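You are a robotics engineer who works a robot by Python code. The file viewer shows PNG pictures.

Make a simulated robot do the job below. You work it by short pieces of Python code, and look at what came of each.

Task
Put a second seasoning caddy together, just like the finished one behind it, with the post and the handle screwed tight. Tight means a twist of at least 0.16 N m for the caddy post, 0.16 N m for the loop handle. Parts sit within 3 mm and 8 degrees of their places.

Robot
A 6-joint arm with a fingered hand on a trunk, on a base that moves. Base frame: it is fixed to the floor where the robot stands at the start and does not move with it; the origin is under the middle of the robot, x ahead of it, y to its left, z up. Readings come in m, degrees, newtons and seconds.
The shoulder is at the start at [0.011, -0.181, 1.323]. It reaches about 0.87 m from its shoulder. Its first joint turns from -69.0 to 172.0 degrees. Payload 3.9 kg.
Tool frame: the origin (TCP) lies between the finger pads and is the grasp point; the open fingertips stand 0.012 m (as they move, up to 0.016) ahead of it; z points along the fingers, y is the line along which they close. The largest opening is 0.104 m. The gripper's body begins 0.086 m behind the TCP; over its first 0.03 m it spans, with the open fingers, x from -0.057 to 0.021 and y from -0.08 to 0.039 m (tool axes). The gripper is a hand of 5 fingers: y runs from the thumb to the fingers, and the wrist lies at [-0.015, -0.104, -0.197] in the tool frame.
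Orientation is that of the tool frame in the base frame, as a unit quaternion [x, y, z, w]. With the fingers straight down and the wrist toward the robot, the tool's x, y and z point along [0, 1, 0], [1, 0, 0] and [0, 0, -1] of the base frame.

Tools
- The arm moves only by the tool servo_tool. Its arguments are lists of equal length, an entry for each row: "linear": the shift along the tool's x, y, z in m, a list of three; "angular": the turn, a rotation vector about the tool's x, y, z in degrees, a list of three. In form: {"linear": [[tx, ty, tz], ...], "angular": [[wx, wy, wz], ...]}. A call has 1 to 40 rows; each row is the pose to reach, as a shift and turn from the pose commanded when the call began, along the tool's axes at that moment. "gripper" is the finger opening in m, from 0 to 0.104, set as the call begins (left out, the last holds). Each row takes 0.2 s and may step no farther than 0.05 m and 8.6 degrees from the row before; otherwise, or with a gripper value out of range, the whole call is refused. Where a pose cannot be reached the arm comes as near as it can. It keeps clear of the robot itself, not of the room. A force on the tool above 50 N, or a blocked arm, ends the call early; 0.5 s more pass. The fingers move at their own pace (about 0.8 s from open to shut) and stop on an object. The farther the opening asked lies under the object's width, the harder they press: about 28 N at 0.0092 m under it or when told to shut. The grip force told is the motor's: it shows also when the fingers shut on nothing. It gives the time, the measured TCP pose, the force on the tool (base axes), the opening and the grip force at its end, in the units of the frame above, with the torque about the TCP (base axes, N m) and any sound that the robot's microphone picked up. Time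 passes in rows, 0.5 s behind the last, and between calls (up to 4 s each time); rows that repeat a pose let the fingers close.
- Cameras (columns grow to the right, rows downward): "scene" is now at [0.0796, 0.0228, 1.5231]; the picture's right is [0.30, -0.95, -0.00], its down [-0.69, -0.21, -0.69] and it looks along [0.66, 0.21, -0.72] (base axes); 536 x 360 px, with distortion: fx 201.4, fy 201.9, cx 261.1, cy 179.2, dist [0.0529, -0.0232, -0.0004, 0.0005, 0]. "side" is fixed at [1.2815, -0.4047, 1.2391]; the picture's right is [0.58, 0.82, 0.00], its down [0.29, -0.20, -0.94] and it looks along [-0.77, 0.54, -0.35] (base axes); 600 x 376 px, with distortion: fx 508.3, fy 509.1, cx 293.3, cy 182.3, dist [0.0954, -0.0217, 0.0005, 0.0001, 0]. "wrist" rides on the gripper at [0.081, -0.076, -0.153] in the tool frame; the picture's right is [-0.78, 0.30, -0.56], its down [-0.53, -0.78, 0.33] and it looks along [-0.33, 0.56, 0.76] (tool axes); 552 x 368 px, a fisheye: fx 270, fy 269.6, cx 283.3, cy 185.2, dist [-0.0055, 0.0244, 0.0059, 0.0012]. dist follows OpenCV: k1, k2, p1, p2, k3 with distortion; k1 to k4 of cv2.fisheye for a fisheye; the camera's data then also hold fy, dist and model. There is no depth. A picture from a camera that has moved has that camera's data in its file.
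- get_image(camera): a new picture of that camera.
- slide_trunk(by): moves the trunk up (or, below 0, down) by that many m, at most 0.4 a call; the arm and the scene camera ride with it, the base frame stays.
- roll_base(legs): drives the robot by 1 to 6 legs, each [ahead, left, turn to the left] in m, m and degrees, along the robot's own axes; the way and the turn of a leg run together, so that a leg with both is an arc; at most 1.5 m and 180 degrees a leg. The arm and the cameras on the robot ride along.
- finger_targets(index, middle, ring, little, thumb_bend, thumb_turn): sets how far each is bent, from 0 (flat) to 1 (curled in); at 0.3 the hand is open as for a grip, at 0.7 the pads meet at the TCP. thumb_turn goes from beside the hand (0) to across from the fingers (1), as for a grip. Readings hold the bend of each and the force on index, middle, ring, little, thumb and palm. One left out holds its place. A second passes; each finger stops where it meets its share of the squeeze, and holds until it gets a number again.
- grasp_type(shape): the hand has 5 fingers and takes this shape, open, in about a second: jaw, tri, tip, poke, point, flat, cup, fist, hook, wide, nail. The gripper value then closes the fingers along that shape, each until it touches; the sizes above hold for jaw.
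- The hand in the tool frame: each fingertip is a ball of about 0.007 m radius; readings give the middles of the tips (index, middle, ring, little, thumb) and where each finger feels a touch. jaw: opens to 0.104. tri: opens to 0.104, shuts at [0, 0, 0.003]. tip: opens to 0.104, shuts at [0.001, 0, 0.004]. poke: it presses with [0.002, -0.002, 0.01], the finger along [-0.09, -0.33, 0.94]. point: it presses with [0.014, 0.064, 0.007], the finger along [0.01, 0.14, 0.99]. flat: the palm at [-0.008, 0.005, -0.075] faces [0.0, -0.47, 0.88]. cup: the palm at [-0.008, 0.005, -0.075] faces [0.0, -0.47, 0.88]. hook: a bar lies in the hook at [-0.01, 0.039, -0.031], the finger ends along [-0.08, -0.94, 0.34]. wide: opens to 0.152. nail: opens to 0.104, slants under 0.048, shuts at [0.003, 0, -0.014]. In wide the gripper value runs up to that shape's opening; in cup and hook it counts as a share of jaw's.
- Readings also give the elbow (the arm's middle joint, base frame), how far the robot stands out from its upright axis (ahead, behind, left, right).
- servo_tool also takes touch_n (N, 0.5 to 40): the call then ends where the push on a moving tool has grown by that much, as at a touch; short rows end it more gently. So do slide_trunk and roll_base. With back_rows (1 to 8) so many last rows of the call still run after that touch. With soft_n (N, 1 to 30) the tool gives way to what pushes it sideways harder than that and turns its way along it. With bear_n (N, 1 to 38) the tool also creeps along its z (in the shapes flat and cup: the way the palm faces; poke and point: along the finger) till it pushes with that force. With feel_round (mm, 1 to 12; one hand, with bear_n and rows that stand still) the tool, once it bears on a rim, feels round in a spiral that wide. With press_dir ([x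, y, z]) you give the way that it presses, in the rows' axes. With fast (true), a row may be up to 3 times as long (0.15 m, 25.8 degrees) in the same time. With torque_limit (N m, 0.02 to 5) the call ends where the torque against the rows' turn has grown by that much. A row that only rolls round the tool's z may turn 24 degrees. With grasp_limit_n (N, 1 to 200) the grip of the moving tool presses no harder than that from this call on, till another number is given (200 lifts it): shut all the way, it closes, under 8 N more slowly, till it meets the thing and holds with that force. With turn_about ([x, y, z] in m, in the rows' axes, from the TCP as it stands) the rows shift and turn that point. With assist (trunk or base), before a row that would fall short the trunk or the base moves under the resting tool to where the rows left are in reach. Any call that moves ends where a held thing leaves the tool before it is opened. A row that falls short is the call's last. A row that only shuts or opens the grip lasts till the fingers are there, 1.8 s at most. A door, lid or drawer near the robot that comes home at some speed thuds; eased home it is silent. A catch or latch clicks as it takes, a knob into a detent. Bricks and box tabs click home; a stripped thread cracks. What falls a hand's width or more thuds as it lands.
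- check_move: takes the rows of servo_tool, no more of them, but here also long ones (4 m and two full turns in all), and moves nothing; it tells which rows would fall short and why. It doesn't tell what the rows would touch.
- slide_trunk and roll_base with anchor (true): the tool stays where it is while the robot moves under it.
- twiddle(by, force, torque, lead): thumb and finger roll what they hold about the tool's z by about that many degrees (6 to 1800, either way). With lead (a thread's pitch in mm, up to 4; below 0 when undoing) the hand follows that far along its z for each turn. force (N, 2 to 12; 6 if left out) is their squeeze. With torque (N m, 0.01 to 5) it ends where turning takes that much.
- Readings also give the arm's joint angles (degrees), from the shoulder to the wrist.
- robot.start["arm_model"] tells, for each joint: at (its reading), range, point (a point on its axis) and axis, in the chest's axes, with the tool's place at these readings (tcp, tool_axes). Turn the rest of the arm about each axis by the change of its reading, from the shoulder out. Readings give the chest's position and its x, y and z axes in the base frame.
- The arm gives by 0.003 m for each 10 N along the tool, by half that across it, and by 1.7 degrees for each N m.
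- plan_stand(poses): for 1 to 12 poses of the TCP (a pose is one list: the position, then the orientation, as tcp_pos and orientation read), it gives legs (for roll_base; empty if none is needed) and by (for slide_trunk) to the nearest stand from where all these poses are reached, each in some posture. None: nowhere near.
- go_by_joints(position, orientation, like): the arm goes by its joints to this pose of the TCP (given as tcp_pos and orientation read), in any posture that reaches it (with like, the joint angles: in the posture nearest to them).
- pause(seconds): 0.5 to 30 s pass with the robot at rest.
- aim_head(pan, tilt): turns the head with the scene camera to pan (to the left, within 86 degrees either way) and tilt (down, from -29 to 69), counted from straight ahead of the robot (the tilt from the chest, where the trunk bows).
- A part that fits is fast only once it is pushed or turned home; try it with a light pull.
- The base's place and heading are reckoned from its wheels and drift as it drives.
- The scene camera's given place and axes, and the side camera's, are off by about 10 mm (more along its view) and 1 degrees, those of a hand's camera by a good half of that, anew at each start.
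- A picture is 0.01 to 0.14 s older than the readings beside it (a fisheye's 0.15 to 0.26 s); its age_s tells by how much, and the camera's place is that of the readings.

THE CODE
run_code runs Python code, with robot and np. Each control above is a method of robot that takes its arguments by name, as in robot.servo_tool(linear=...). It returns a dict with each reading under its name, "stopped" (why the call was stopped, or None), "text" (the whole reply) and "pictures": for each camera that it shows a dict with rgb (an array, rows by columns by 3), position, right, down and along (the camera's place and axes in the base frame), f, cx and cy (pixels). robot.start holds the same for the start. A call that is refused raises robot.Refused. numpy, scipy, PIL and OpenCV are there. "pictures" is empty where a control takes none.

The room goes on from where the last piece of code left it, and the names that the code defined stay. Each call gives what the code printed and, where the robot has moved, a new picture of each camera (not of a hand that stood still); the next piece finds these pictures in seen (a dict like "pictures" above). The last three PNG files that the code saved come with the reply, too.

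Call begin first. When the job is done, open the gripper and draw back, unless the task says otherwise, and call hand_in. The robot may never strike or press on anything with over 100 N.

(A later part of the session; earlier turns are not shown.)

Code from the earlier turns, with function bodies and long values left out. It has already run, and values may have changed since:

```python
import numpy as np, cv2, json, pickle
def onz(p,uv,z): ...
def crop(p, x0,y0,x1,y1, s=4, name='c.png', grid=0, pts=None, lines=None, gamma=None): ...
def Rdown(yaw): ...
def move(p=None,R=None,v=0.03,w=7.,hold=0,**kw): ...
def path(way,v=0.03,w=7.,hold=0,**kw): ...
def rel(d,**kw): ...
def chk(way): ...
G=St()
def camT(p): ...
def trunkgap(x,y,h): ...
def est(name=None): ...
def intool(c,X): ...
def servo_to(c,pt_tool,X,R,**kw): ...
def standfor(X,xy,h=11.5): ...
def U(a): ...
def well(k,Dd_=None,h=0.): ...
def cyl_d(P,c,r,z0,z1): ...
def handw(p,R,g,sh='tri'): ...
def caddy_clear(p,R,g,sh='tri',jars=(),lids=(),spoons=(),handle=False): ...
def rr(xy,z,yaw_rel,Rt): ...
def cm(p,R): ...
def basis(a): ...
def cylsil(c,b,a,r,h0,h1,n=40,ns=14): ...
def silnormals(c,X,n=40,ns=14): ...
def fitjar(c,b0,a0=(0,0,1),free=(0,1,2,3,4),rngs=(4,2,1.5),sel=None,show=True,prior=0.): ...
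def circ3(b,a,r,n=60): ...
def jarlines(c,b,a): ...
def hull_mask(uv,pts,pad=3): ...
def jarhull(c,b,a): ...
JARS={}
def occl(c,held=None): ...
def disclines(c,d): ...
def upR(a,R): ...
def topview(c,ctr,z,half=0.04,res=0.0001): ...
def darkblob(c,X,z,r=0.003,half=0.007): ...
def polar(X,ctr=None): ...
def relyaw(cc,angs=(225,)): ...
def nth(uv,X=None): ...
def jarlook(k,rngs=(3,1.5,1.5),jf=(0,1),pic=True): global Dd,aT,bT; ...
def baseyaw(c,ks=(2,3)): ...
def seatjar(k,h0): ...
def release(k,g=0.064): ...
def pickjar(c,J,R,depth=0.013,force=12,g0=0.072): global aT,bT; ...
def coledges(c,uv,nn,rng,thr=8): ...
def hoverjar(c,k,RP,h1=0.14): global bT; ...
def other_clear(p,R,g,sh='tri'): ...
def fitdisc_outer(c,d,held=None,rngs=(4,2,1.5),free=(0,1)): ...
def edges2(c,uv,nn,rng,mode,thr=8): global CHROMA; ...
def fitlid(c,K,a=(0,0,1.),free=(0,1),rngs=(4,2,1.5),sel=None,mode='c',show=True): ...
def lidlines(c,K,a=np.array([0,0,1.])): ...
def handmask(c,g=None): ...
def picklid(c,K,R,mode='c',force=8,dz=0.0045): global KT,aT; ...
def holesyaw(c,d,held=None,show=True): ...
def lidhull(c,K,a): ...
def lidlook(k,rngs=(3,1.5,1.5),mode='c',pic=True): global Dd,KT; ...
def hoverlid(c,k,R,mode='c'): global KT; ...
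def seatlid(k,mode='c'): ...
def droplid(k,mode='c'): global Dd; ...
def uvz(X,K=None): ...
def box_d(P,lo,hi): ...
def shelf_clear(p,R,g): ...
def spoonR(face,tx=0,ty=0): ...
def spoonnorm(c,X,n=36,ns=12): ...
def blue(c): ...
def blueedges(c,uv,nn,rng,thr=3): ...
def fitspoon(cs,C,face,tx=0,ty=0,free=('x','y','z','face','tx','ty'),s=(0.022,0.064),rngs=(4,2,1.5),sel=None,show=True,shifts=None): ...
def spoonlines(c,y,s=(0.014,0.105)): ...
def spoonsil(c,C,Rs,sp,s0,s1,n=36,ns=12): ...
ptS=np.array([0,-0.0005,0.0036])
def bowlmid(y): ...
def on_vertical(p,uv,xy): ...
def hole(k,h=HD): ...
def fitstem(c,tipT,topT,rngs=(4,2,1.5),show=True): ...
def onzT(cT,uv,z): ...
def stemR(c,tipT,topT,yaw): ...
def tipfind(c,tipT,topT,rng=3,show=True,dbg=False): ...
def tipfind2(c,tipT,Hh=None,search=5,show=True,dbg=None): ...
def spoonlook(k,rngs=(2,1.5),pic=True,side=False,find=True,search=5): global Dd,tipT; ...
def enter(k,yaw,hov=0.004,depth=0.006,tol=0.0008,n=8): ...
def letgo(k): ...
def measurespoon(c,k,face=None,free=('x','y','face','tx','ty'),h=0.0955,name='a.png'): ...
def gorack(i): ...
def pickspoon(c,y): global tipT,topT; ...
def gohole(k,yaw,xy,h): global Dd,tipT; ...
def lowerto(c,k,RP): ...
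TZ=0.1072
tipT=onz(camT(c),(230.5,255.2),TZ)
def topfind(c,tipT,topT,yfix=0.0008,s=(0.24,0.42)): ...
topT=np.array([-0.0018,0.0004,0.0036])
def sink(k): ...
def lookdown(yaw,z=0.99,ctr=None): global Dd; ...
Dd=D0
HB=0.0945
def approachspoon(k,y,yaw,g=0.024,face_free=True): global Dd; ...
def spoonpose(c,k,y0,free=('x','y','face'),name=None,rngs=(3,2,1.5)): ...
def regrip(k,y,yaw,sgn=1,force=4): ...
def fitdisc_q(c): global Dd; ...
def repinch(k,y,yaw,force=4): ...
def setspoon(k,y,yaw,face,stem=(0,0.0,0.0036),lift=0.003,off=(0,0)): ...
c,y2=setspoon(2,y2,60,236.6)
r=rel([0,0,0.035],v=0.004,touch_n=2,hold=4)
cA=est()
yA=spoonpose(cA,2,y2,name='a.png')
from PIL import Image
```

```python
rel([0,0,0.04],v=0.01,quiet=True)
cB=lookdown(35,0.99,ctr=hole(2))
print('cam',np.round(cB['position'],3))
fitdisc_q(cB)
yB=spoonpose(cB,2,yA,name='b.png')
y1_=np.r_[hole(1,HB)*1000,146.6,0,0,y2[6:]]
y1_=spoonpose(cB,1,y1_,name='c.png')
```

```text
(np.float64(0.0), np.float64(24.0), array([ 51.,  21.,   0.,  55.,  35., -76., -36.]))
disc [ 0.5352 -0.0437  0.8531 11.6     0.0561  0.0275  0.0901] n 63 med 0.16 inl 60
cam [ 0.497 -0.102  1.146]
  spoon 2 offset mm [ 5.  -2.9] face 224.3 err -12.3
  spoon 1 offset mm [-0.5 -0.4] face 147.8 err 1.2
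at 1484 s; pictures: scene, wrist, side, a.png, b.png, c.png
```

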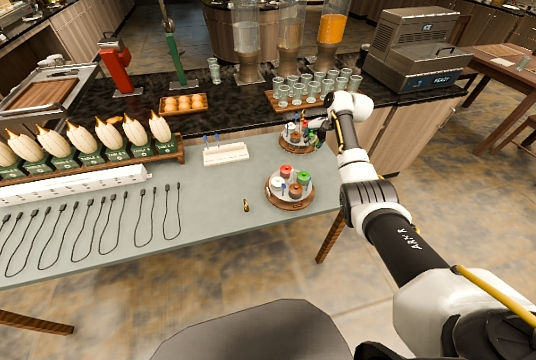

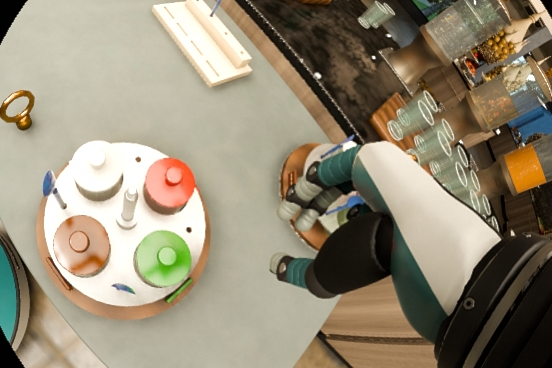

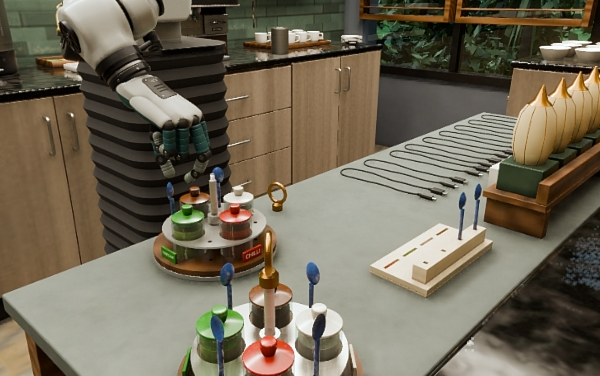

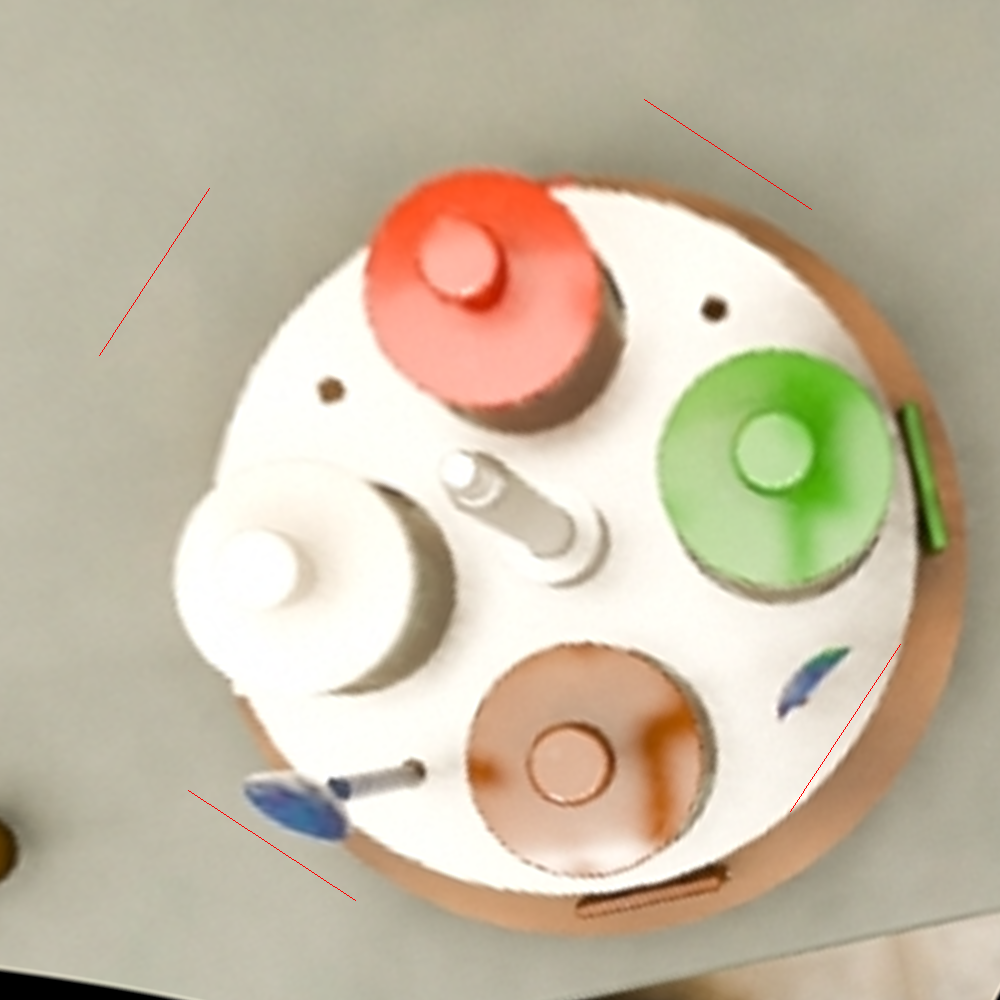

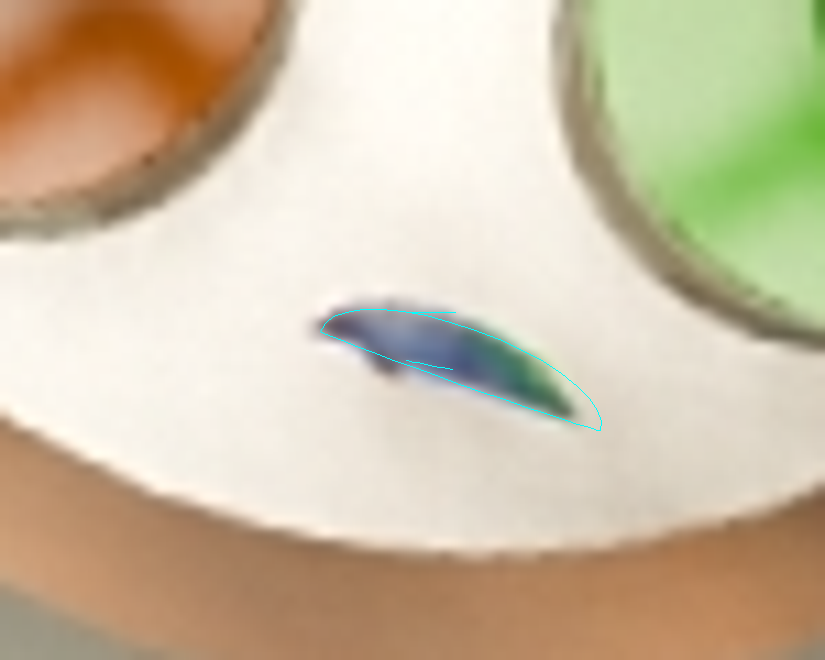

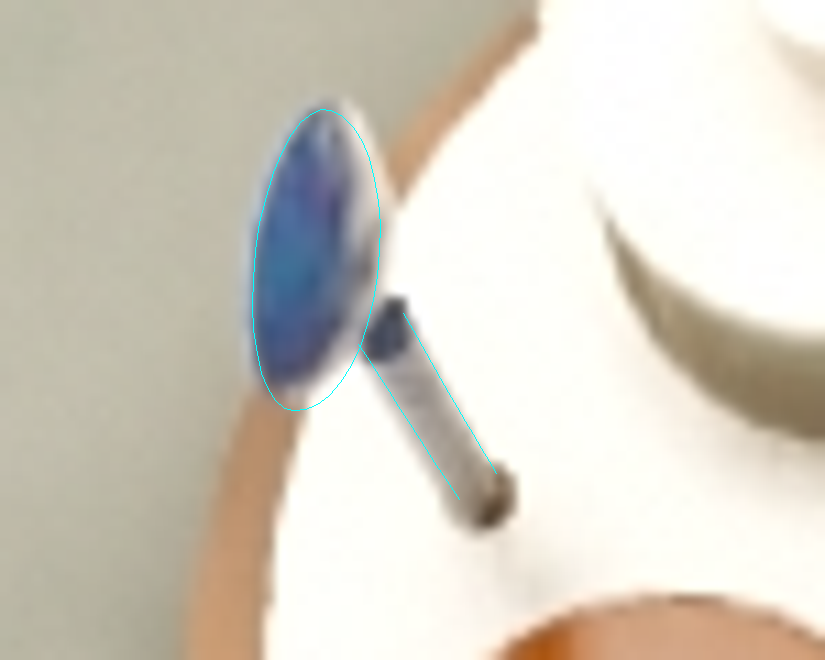

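```python
y2=yB.copy(); y2[:2]=hole(2)[:2]*1000+[4,-2]
print(chk([(hole(2,0.095),Rdown(48)),(hole(2,0.095),Rdown(70))]))
print(caddy_clear(hole(2,0.0985),Rdown(70),0.024,'tri',JARS,True,[1]) if False else '')
r=path([(np.r_[hole(2)[:2],0.99],Rdown(48))],v=0.018,hold=2,quiet=True)
y2=regrip(2,y2,48)
c=est(); crop(c,240,210,320,270,10,'a.png')
```

```text
(np.float64(0.0), np.float64(25.0), array([ 32.,  25.,   0.,  74.,  56., -90., -60.]))

  spoon 2 offset mm [ 4.3 -2.3] face 224.4 err -12.2
  spoon 2 offset mm [ 4.6 -2. ] face 227.8 err -8.8
  offset in tool [-0.7  0.3  0.1]
 t1497 p [ 0.5006 -0.1058  0.9173] yaw48.3 F [0.0, -0.3, 0.6] w 0.0 ff [2.5, 3.6, 0.1, 0.1, 5.3, 0.1]   | mean force: [-0.02, 0.06, 0.06]
[[0.0083, 0.0072, 0.0051], [-0.0078, 0.0058, 0.0056], [-0.025, -0.006, -0.0613], [-0.0356, -0.0079, -0.0663], [0.0005, -0.0084, 0.0042]]
at 1497 s; pictures: scene, wrist, side, b.png, c.png, a.png
```

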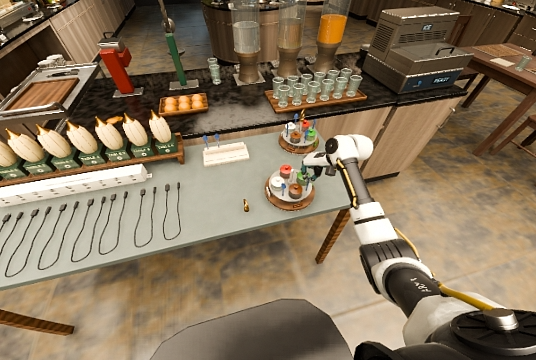

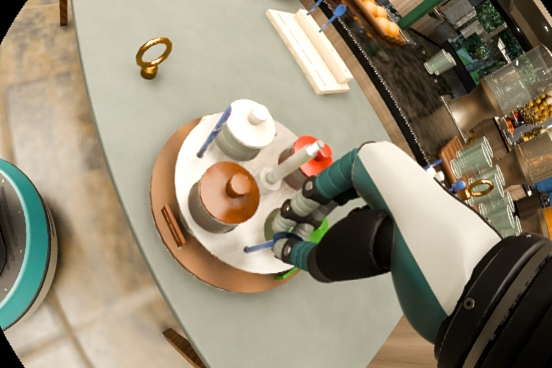

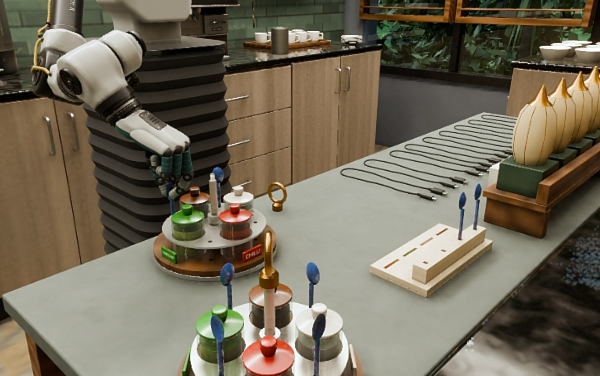

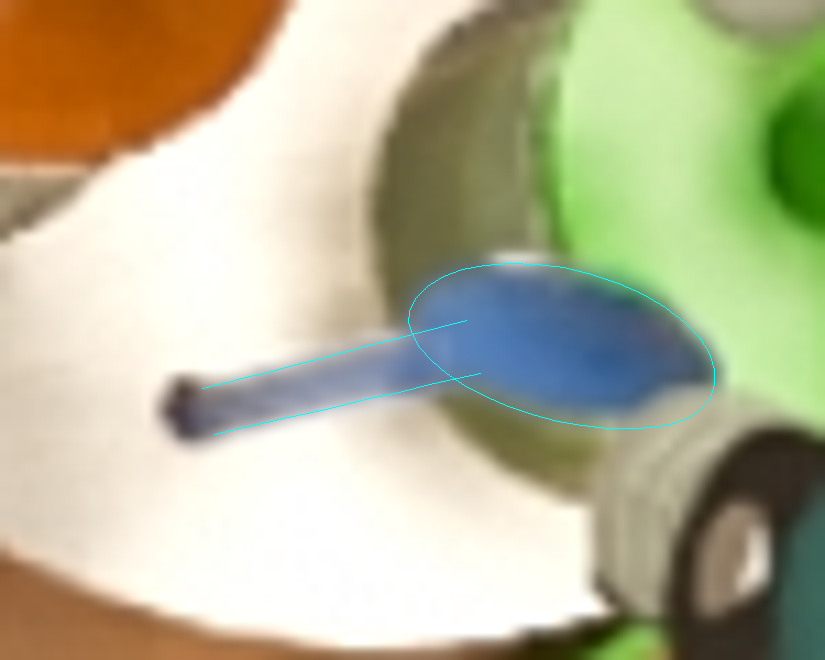

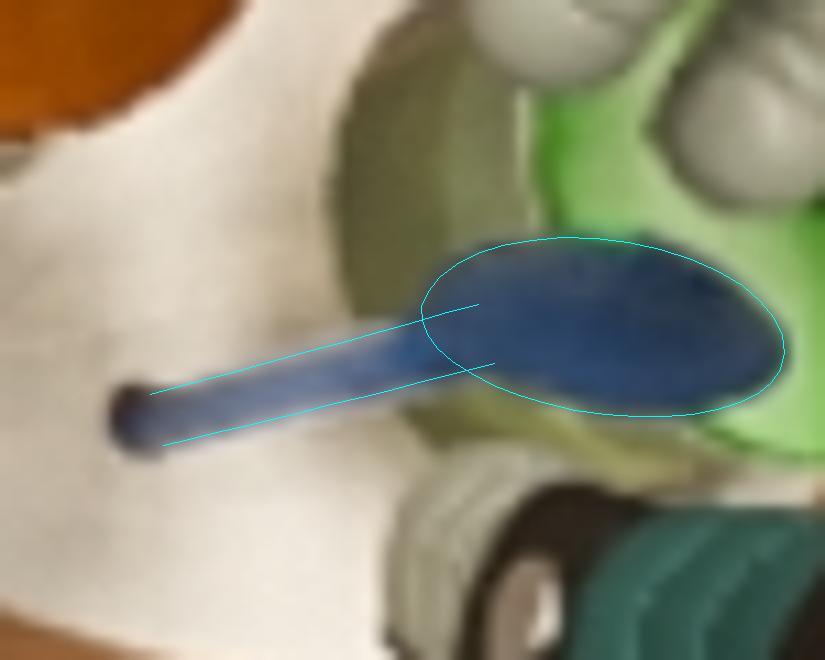

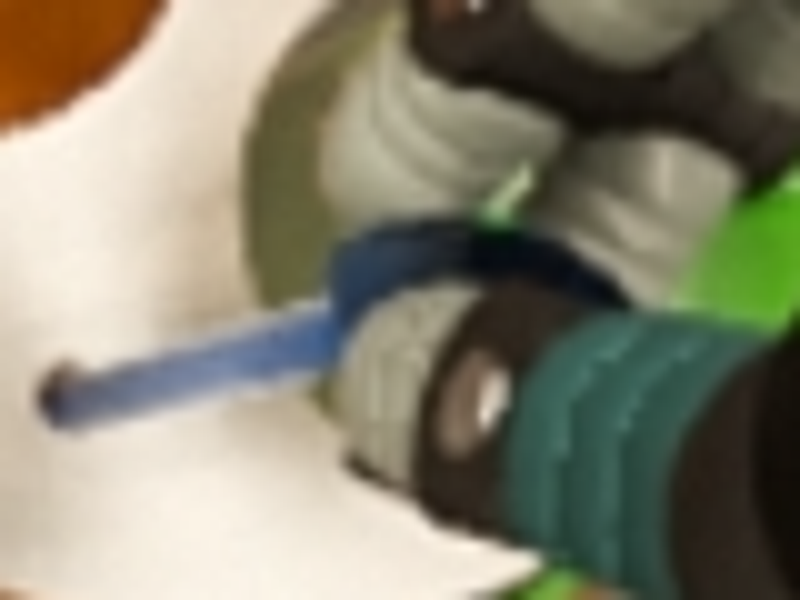

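```python
c,y2=setspoon(2,y2,68,236.6,lift=0.0,off=(-0.0008,0.0004))
```

```text
pinch-hole [0.5 1. ] [0.16, -0.47, -0.07]
 t1501 p [ 0.4959 -0.1031  0.9194] yaw67.6 F [0.5, -0.1, 0.4] w 0.0 ff [1.5, 2.4, 0.0, 0.0, 3.2, 0.1]   | mean force: [-0.03, 0.05, 0.33]
  spoon 2 offset mm [0.3 1.9] face 236.9 err 0.3
at 1505 s; pictures: scene, wrist, side, b.png, c.png
```

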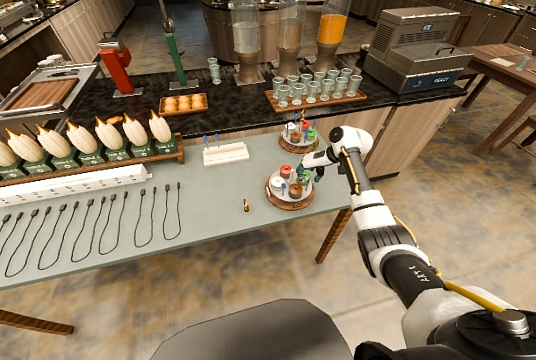

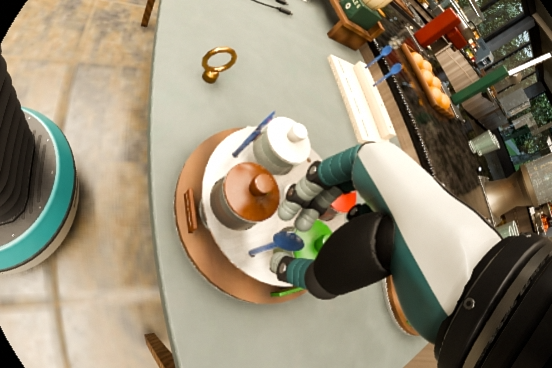

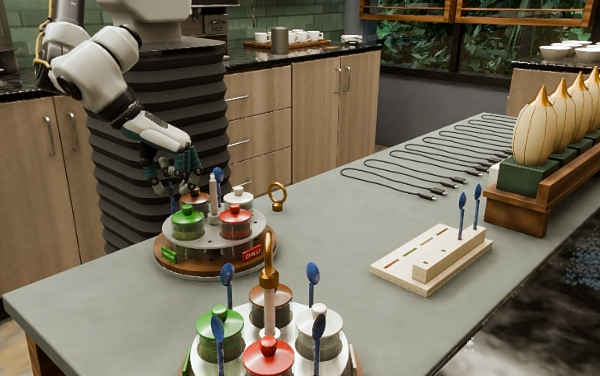

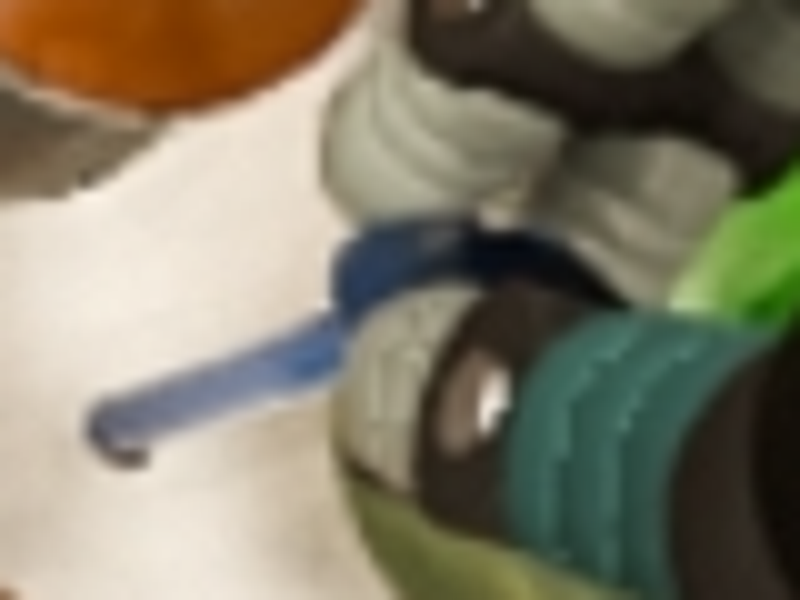

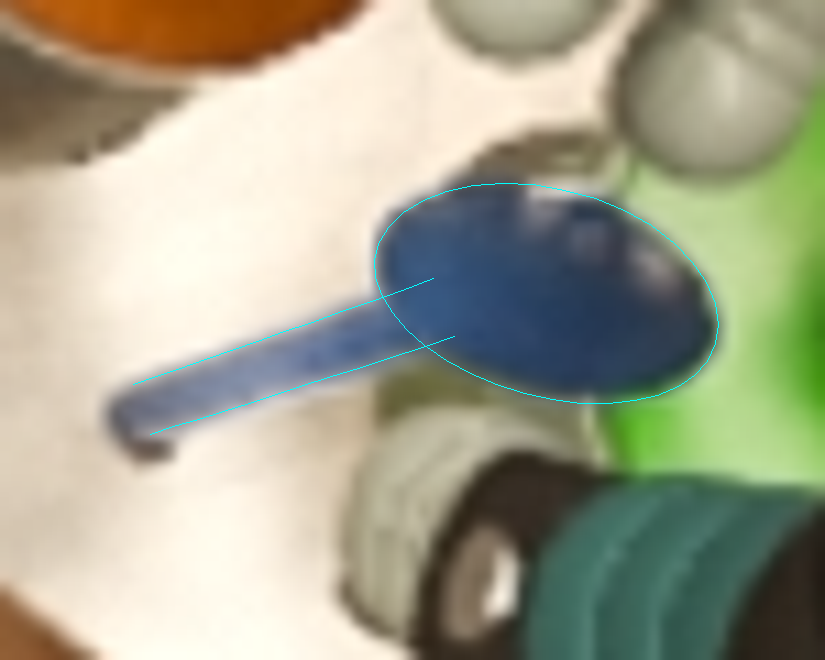

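```python
r=rel([0,0,0.035],v=0.004,touch_n=2,hold=2); assert r['stopped'] is None
rel([0,0,0.04],v=0.01,quiet=True)
cB=lookdown(45,0.99,ctr=hole(2))
fitdisc_q(cB)
y2=spoonpose(cB,2,y2,name='b.png')
y1_=spoonpose(cB,1,y1_)
```

```text
t1507 p [ 0.4956 -0.1018  0.9541] yaw67.6 F [0.0, 0.0, 0.1] w 0.0226 ff [0.1, 0.0, 0.0, 0.1, 0.1, 0.0]   | mean force: [0.24, -0.4, -0.15]
(np.float64(0.0), np.float64(21.0), array([ 56.,  20.,   0.,  47.,  38., -78., -47.]))
disc [ 0.5353 -0.0437  0.8531 11.6     0.0561  0.0275  0.0901] n 64 med 0.17 inl 53
  spoon 2 offset mm [-0.2  0.8] face 233.9 err -2.7
  spoon 1 offset mm [-0.1  0.5] face 142.9 err -3.7
at 1512 s; pictures: scene, wrist, side, a.png, b.png
```

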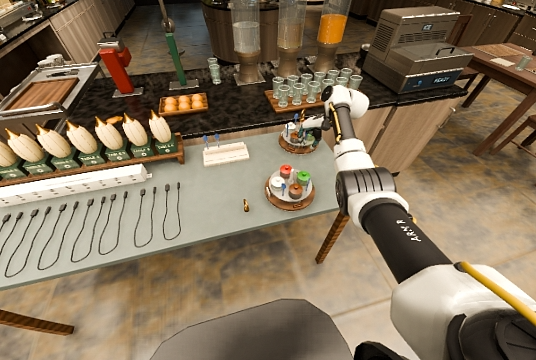

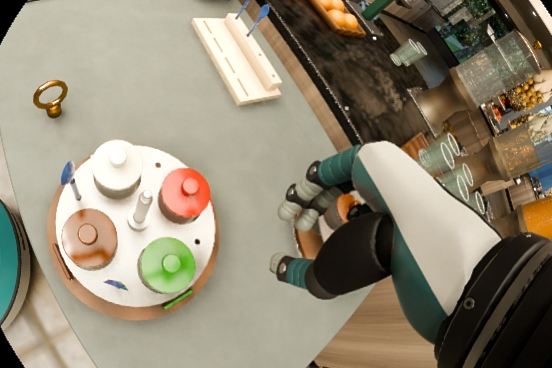

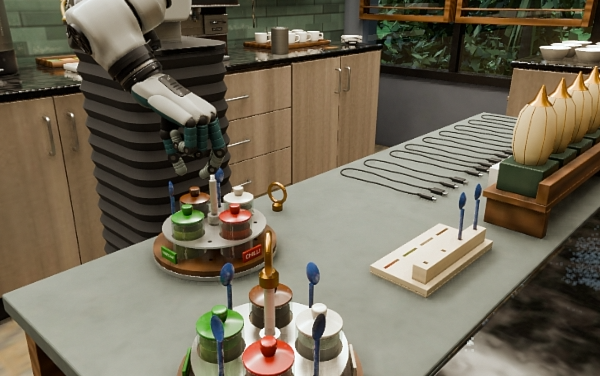

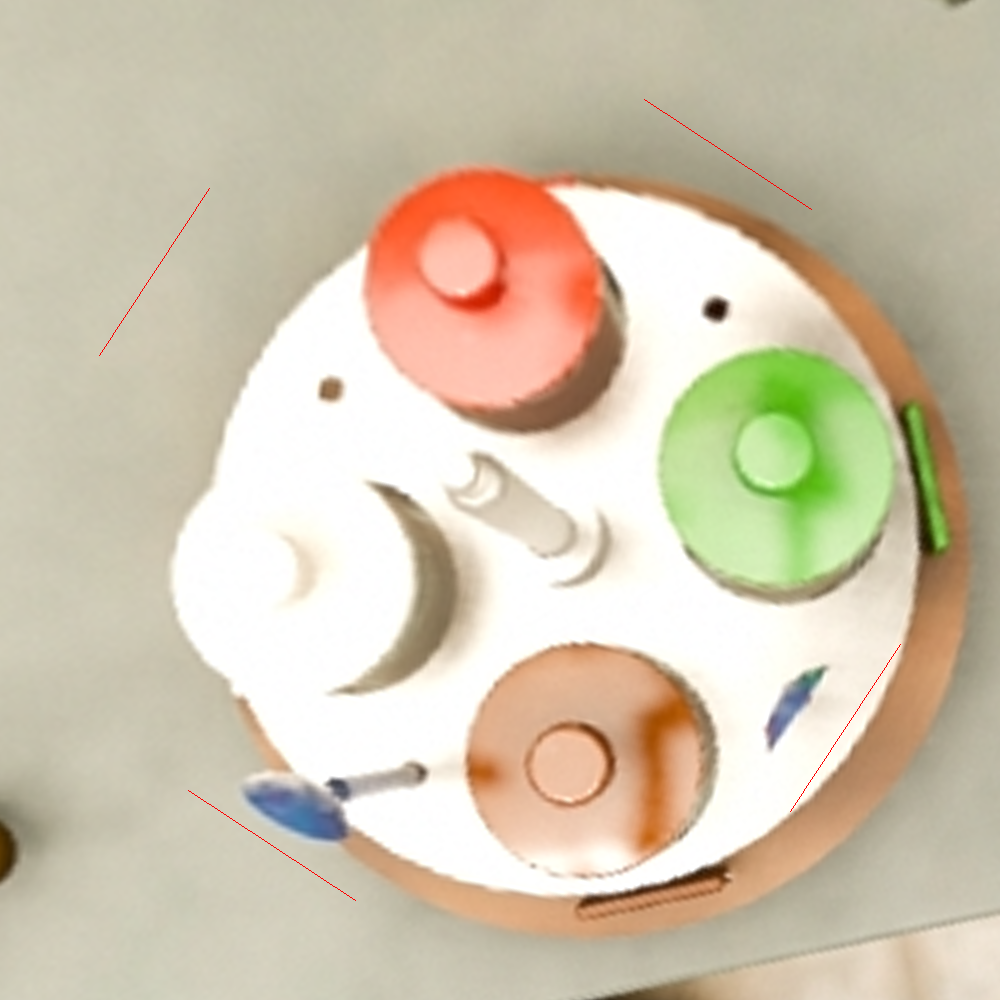

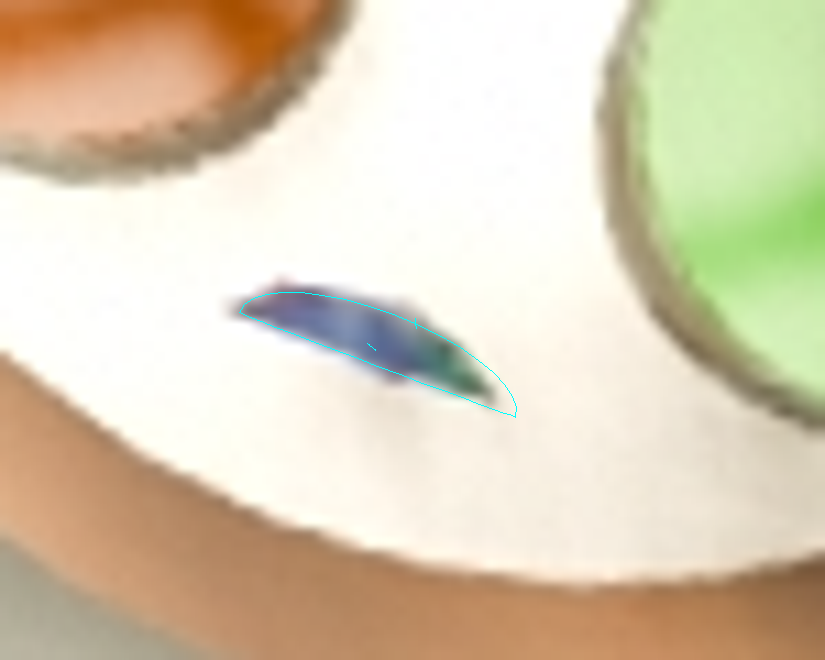

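```python
c,y=gorack(2)
```

```text
roll t1518 p [0.6169 0.2079 1.059 ] yaw11.0 F [-0.1, 0.0, -0.1] w 0.0226 ff [0.0, 0.1, 0.1, 0.0, 0.0, 0.0]  
  base [0.0636, 0.4063, 11.3] q [24.1, 18.2, 0.0, 115.5, 17.7, -101.1, 8.0]
roll t1519 p [0.6713 0.2074 1.0587] yaw11.3 F [-0.6, 0.4, -0.5] w 0.0226 ff [0.0, 0.1, 0.0, 0.0, 0.0, 0.1]  
  base [0.1164, 0.4057, 11.7] q [24.1, 18.3, 0.0, 115.5, 17.7, -101.1, 8.0]
 t1522 p [0.8016 0.2785 0.9554] yaw11.3 F [0.1, -0.2, -0.3] w 0.0226 ff [0.0, 0.1, 0.1, 0.0, 0.1, 0.0]   | mean force: [-0.03, -0.1, -0.06]
spoon {'x': 805.7, 'y': 284.89} n 43 med 0.37 inl 25
spoon {'x': 805.64, 'y': 284.93, 'face': 191.84} n 40 med 0.31 inl 27
at 1523 s; pictures: scene, wrist, side, a.png
```

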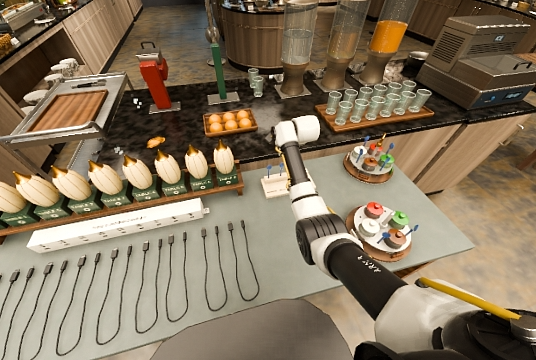

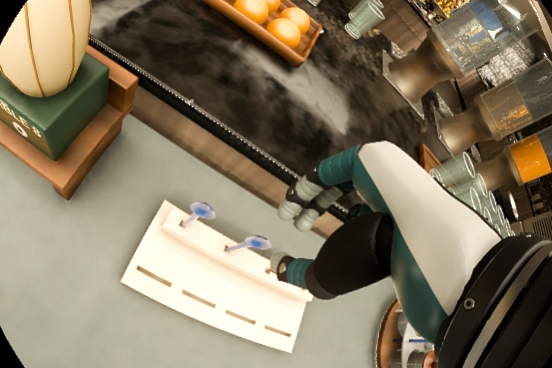

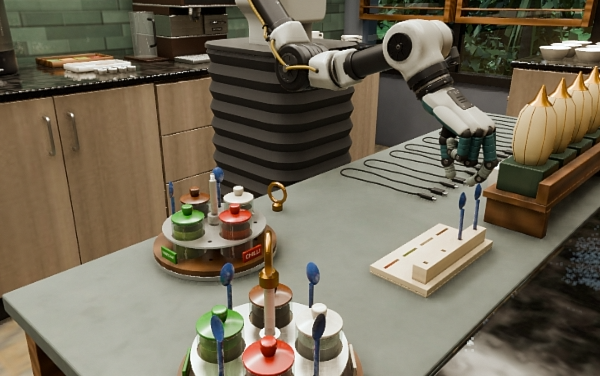

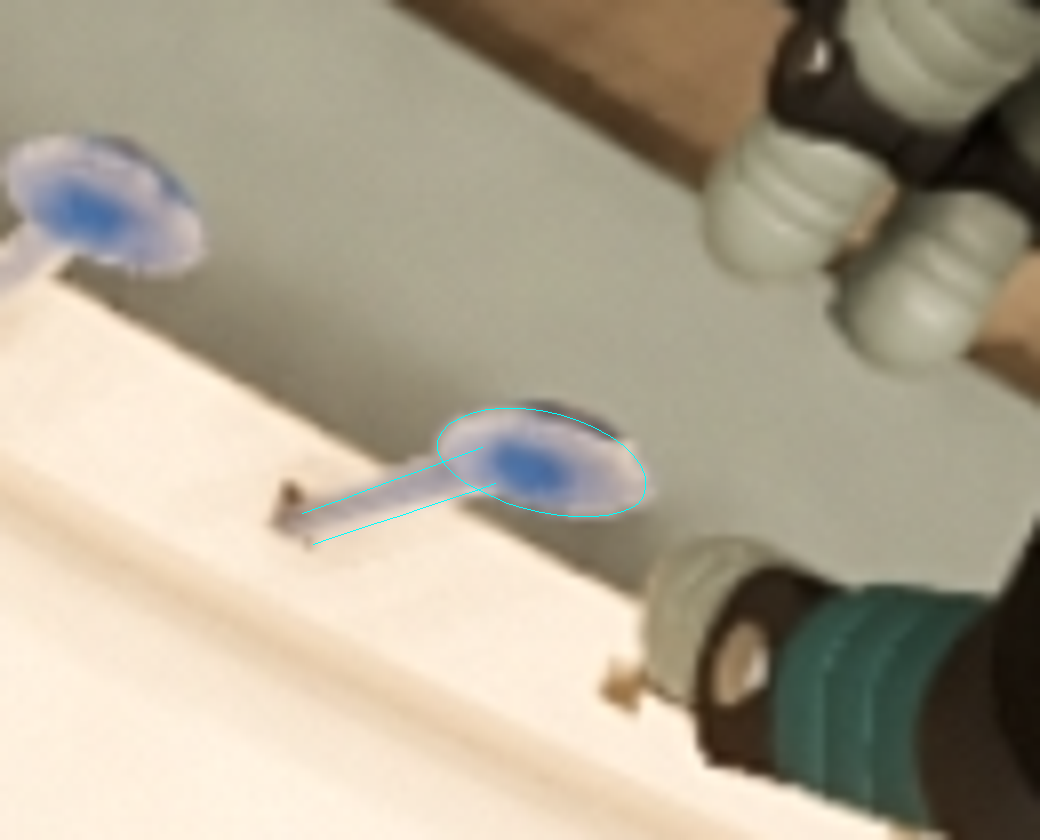

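```python
c=pickspoon(c,y)
print(tipT)
```

```text
spoon {'x': 806.41, 'y': 284.48} n 35 med 0.26 inl 23
spoon {'x': 807.35, 'y': 284.22} n 36 med 0.13 inl 27
offset [ 0.5  0.8 -0.3]
 t1533 p [0.8069 0.2849 0.9117] yaw11.3 F [0.2, -1.0, 0.9] w 0.0002 ff [2.6, 2.6, 0.0, 0.0, 4.1, 0.0]   | mean force: [0.1, 0.18, 0.06]
 t1535 p [0.8069 0.285  0.9117] yaw11.3 F [-0.1, -0.7, -1.1] w 0.0002 ff [4.7, 4.1, 0.0, 0.1, 7.5, 0.0]   | mean force: [0.22, 0.01, -0.2]
[[0.0089, 0.0069, 0.0039], [-0.0085, 0.0066, 0.0039], [-0.0252, -0.0047, -0.065], [-0.0368, -0.005, -0.0701], [0.0, -0.0068, 0.003]]
 t1539 p [0.8061 0.2842 0.9624] yaw11.3 F [1.0, 0.3, -0.9] w 0.0002 ff [3.0, 3.7, 0.0, 0.1, 5.6, 0.0]  
 t1543 p [0.6846 0.2179 1.0806] yaw11.3 F [0.2, -0.1, -0.4] w 0.0002 ff [3.6, 3.3, 0.1, 0.0, 5.9, 0.0]   | mean force: [-0.16, 0.14, 0.23]
tip px [229.  260.2] hole shift [0. 0.] tipT [  2.1  -6.1 107.2] rms 24.3 stem [176. 167. 143.] bg [223. 216. 199.]
[ 0.0021 -0.0061  0.1072]
at 1543 s; pictures: scene, wrist, side, b.png, a.png
```

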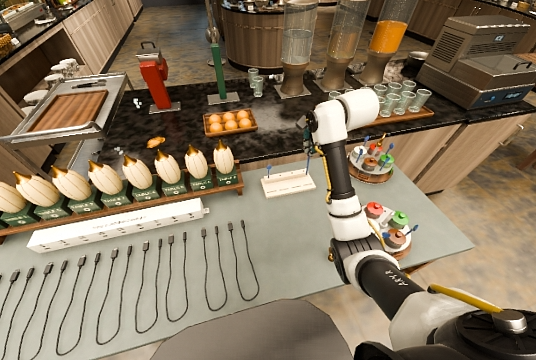

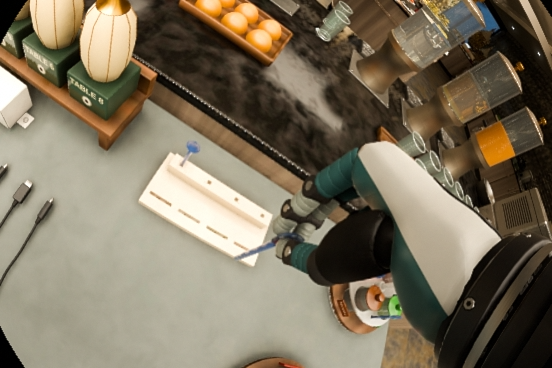

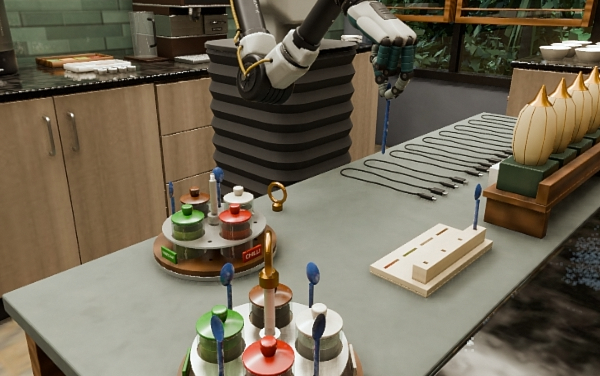

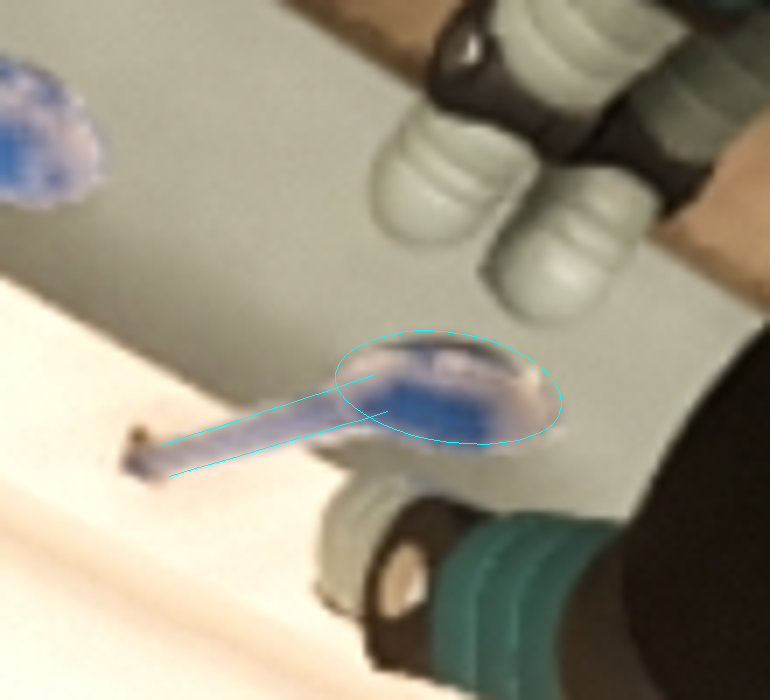

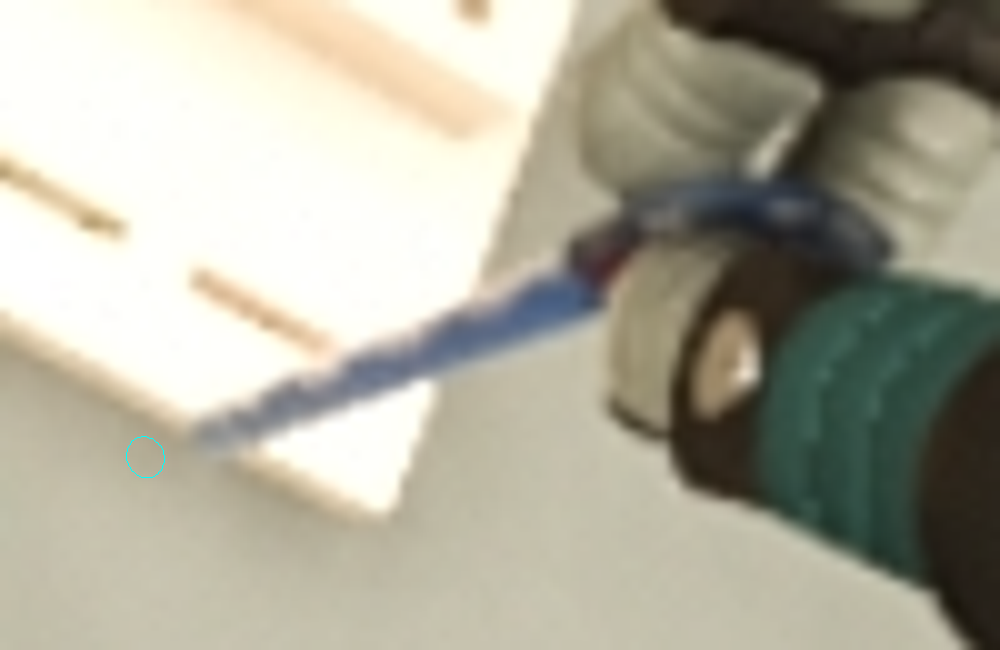

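```python
tipT=onz(camT(c),np.array([235.6,258.2]),TZ); print(tipT)
for xy in [(0.52,-0.33),(0.56,-0.33),(0.56,-0.37),(0.60,-0.33),(0.6,-0.25)]:
    out=[]
    for yr in (-95,-85,-75,60,70,80,90):
        q,e,m=rr(xy,0.918,yr,np.eye(3)); out.append((yr,round(float(e),3),round(float(m))))
    print(xy,out)
for h in (11.5,20,30):
    st=standfor(hole(3),(0.56,-0.33),h); print(h,np.round(st,3),trunkgap(*st))
for yaw in (10,45,80,95,-90,-70,-33):
    print(yaw,caddy_clear(hole(3,0.0955),Rdown(yaw),0.024,'tri',(),(0,1,2,3),(1,2)),other_clear(hole(3,0.0955),Rdown(yaw),0.024))
```

```text
[-0.0038 -0.0007  0.1072]
(0.52, -0.33) [(-95, 0.0, 15), (-85, 0.0, 19), (-75, 0.0, 23), (60, 0.1, 24), (70, 0.0, 19), (80, 0.1, 13), (90, 0.0, 9)]
(0.56, -0.33) [(-95, 0.0, 19), (-85, 0.0, 22), (-75, 0.1, 23), (60, 0.0, 25), (70, 0.1, 21), (80, 0.1, 18), (90, 3.5, 19)]
(0.56, -0.37) [(-95, 0.0, 21), (-85, 0.0, 25), (-75, 0.0, 27), (60, 0.0, 26), (70, 0.1, 22), (80, 4.9, 22), (90, 24.4, 12)]
(0.6, -0.33) [(-95, 0.1, 22), (-85, 0.1, 22), (-75, 0.0, 23), (60, 0.0, 31), (70, 6.7, 11), (80, 27.9, 7), (90, 43.7, 11)]
(0.6, -0.25) [(-95, 0.0, 15), (-85, 0.0, 14), (-75, 0.1, 15), (60, 0.0, 29), (70, 0.0, 26), (80, 0.1, 24), (90, 18.2, 8)]
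11.5 [-0.02   0.129 11.5  ] 0.22854153027377844
20 [-0.045  0.036 20.   ] 0.25956721360646123
30 [-0.056 -0.077 30.   ] 0.28376572816951123
10 {'post': 36, 'disc': 50, 'hub': 55, 'l0': 18, 'l1': 76, 'l2': 67, 'l3': 12, 's1': 102, 's2': 51} {'mbase': 151, 'mbody': 130, 'mhandle': 191, 'base': 64}
45 {'post': 54, 'disc': 50, 'hub': 63, 'l0': 12, 'l1': 74, 'l2': 75, 'l3': 13, 's1': 119, 's2': 58} {'mbase': 156, 'mbody': 127, 'mhandle': 182, 'base': 64}
80 {'post': 39, 'disc': 50, 'hub': 54, 'l0': 12, 'l1': 65, 'l2': 76, 'l3': 18, 's1': 104, 's2': 73} {'mbase': 163, 'mbody': 129, 'mhandle': 186, 'base': 64}
95 {'post': 30, 'disc': 50, 'hub': 51, 'l0': 12, 'l1': 61, 'l2': 71, 'l3': 21, 's1': 96, 's2': 78} {'mbase': 166, 'mbody': 137, 'mhandle': 188, 'base': 64}
-90 {'post': 35, 'disc': 50, 'hub': 57, 'l0': 12, 'l1': 69, 'l2': 81, 'l3': 15, 's1': 100, 's2': 43} {'mbase': 160, 'mbody': 157, 'mhandle': 186, 'base': 64}
-70 {'post': 33, 'disc': 50, 'hub': 53, 'l0': 12, 'l1': 66, 'l2': 74, 'l3': 19, 's1': 100, 's2': 51} {'mbase': 156, 'mbody': 146, 'mhandle': 207, 'base': 64}
-33 {'post': 23, 'disc': 50, 'hub': 50, 'l0': 16, 'l1': 66, 'l2': 66, 'l3': 16, 's1': 92, 's2': 63} {'mbase': 151, 'mbody': 137, 'mhandle': 197, 'base': 64}
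at 1543 s; pictures: none, as the robot has not moved
```

```python
c,RP=gohole(3,11,(0.54,-0.33),11.5)
print(Dd)
```

```text
[-0.001  0.133 11.5  ] 0.209
roll t1544 p [0.6014 0.2007 1.0808] yaw11.3 F [-0.3, 0.1, -0.2] w 0.0002 ff [3.6, 3.3, 0.1, 0.0, 5.9, 0.1]  
  base [0.0344, 0.3851, 11.5] q [29.6, 15.3, 0.0, 112.3, 15.3, -103.8, 6.0]
roll t1547 p [ 0.5666 -0.0556  1.0808] yaw11.3 F [0.1, 0.2, 0.5] w 0.0002 ff [3.3, 3.1, 0.0, 0.0, 5.5, 0.0]  
  base [0.0027, 0.1303, 11.7] q [29.7, 14.7, 0.0, 112.3, 14.7, -104.1, 5.8]
(np.float64(0.0), np.float64(14.0), array([ 19.,  16.,   0.,  92.,  15., -74.,   1.]))
 t1549 p [ 0.6053 -0.0884  1.0489] yaw11.3 F [0.8, 0.3, 0.1] w 0.0002 ff [3.9, 2.8, 0.0, 0.1, 5.9, 0.0]   | mean force: [0.02, -0.05, -0.18]
disc [ 0.5382 -0.0433  0.8531 11.6     0.0561  0.0275  0.0901] n 66 med 0.13 inl 64
holes [(0, (70.6, 56.89)), (3, (70.5, 326.92))]
[ 0.5382 -0.0433  0.8531 11.6     0.0561  0.0275  0.0901]
at 1549 s; pictures: scene, wrist, side, b.png
```

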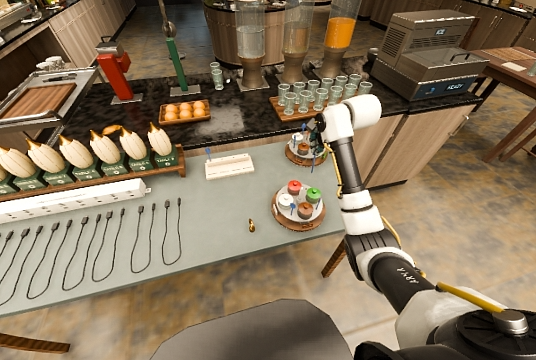

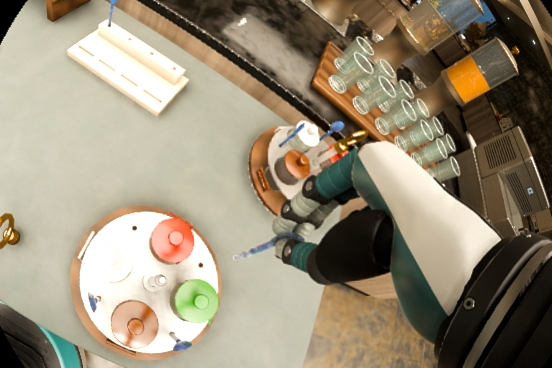

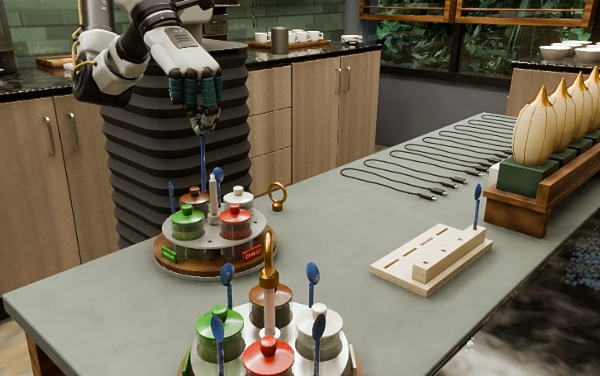

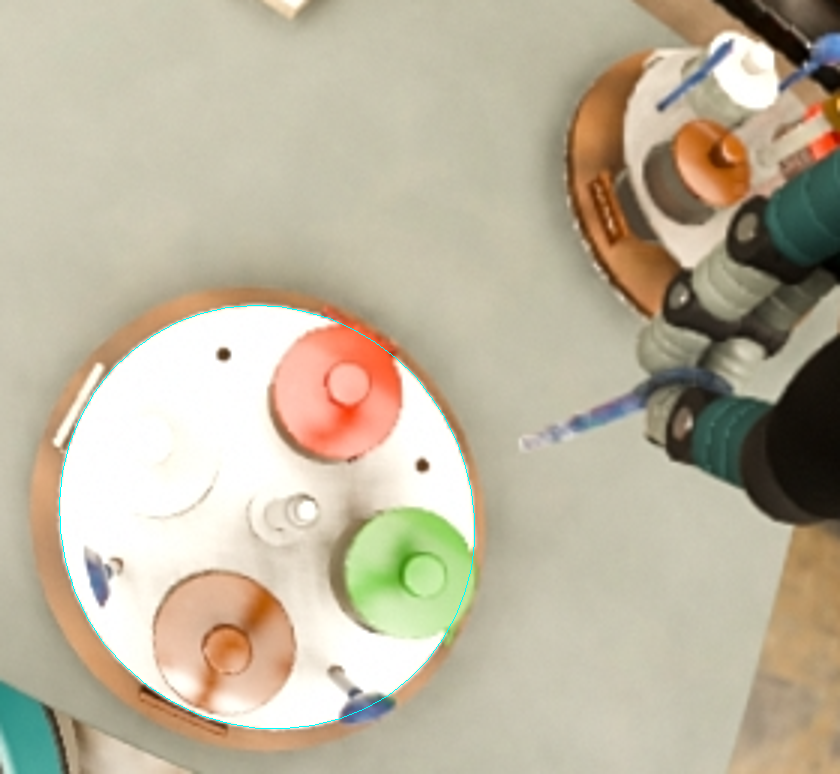

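```python
tipT=onz(camT(c),np.array([234.6,257.8]),TZ); topT=topfind(c,tipT,topT); print(tipT,topT)
RP=stemR(c,tipT,topT,11)
c,T,Hh=lowerto(c,3,RP)
```

```text
[-0.0026 -0.0008  0.1072] [0.0022 0.0008 0.0036]
 t1553 p [ 0.5963 -0.0856  0.9782] yaw10.8 F [0.6, -1.0, 0.0] w 0.0002 ff [3.5, 3.0, 0.0, 0.0, 5.6, 0.0]  
t1554.4 tipT [-1.2  0.7] tip - hole mm [ 1.8  0.8 17.6] tilt deg [0.65 0.73]
at 1554 s; pictures: scene, wrist, side, a.png, c.png
```

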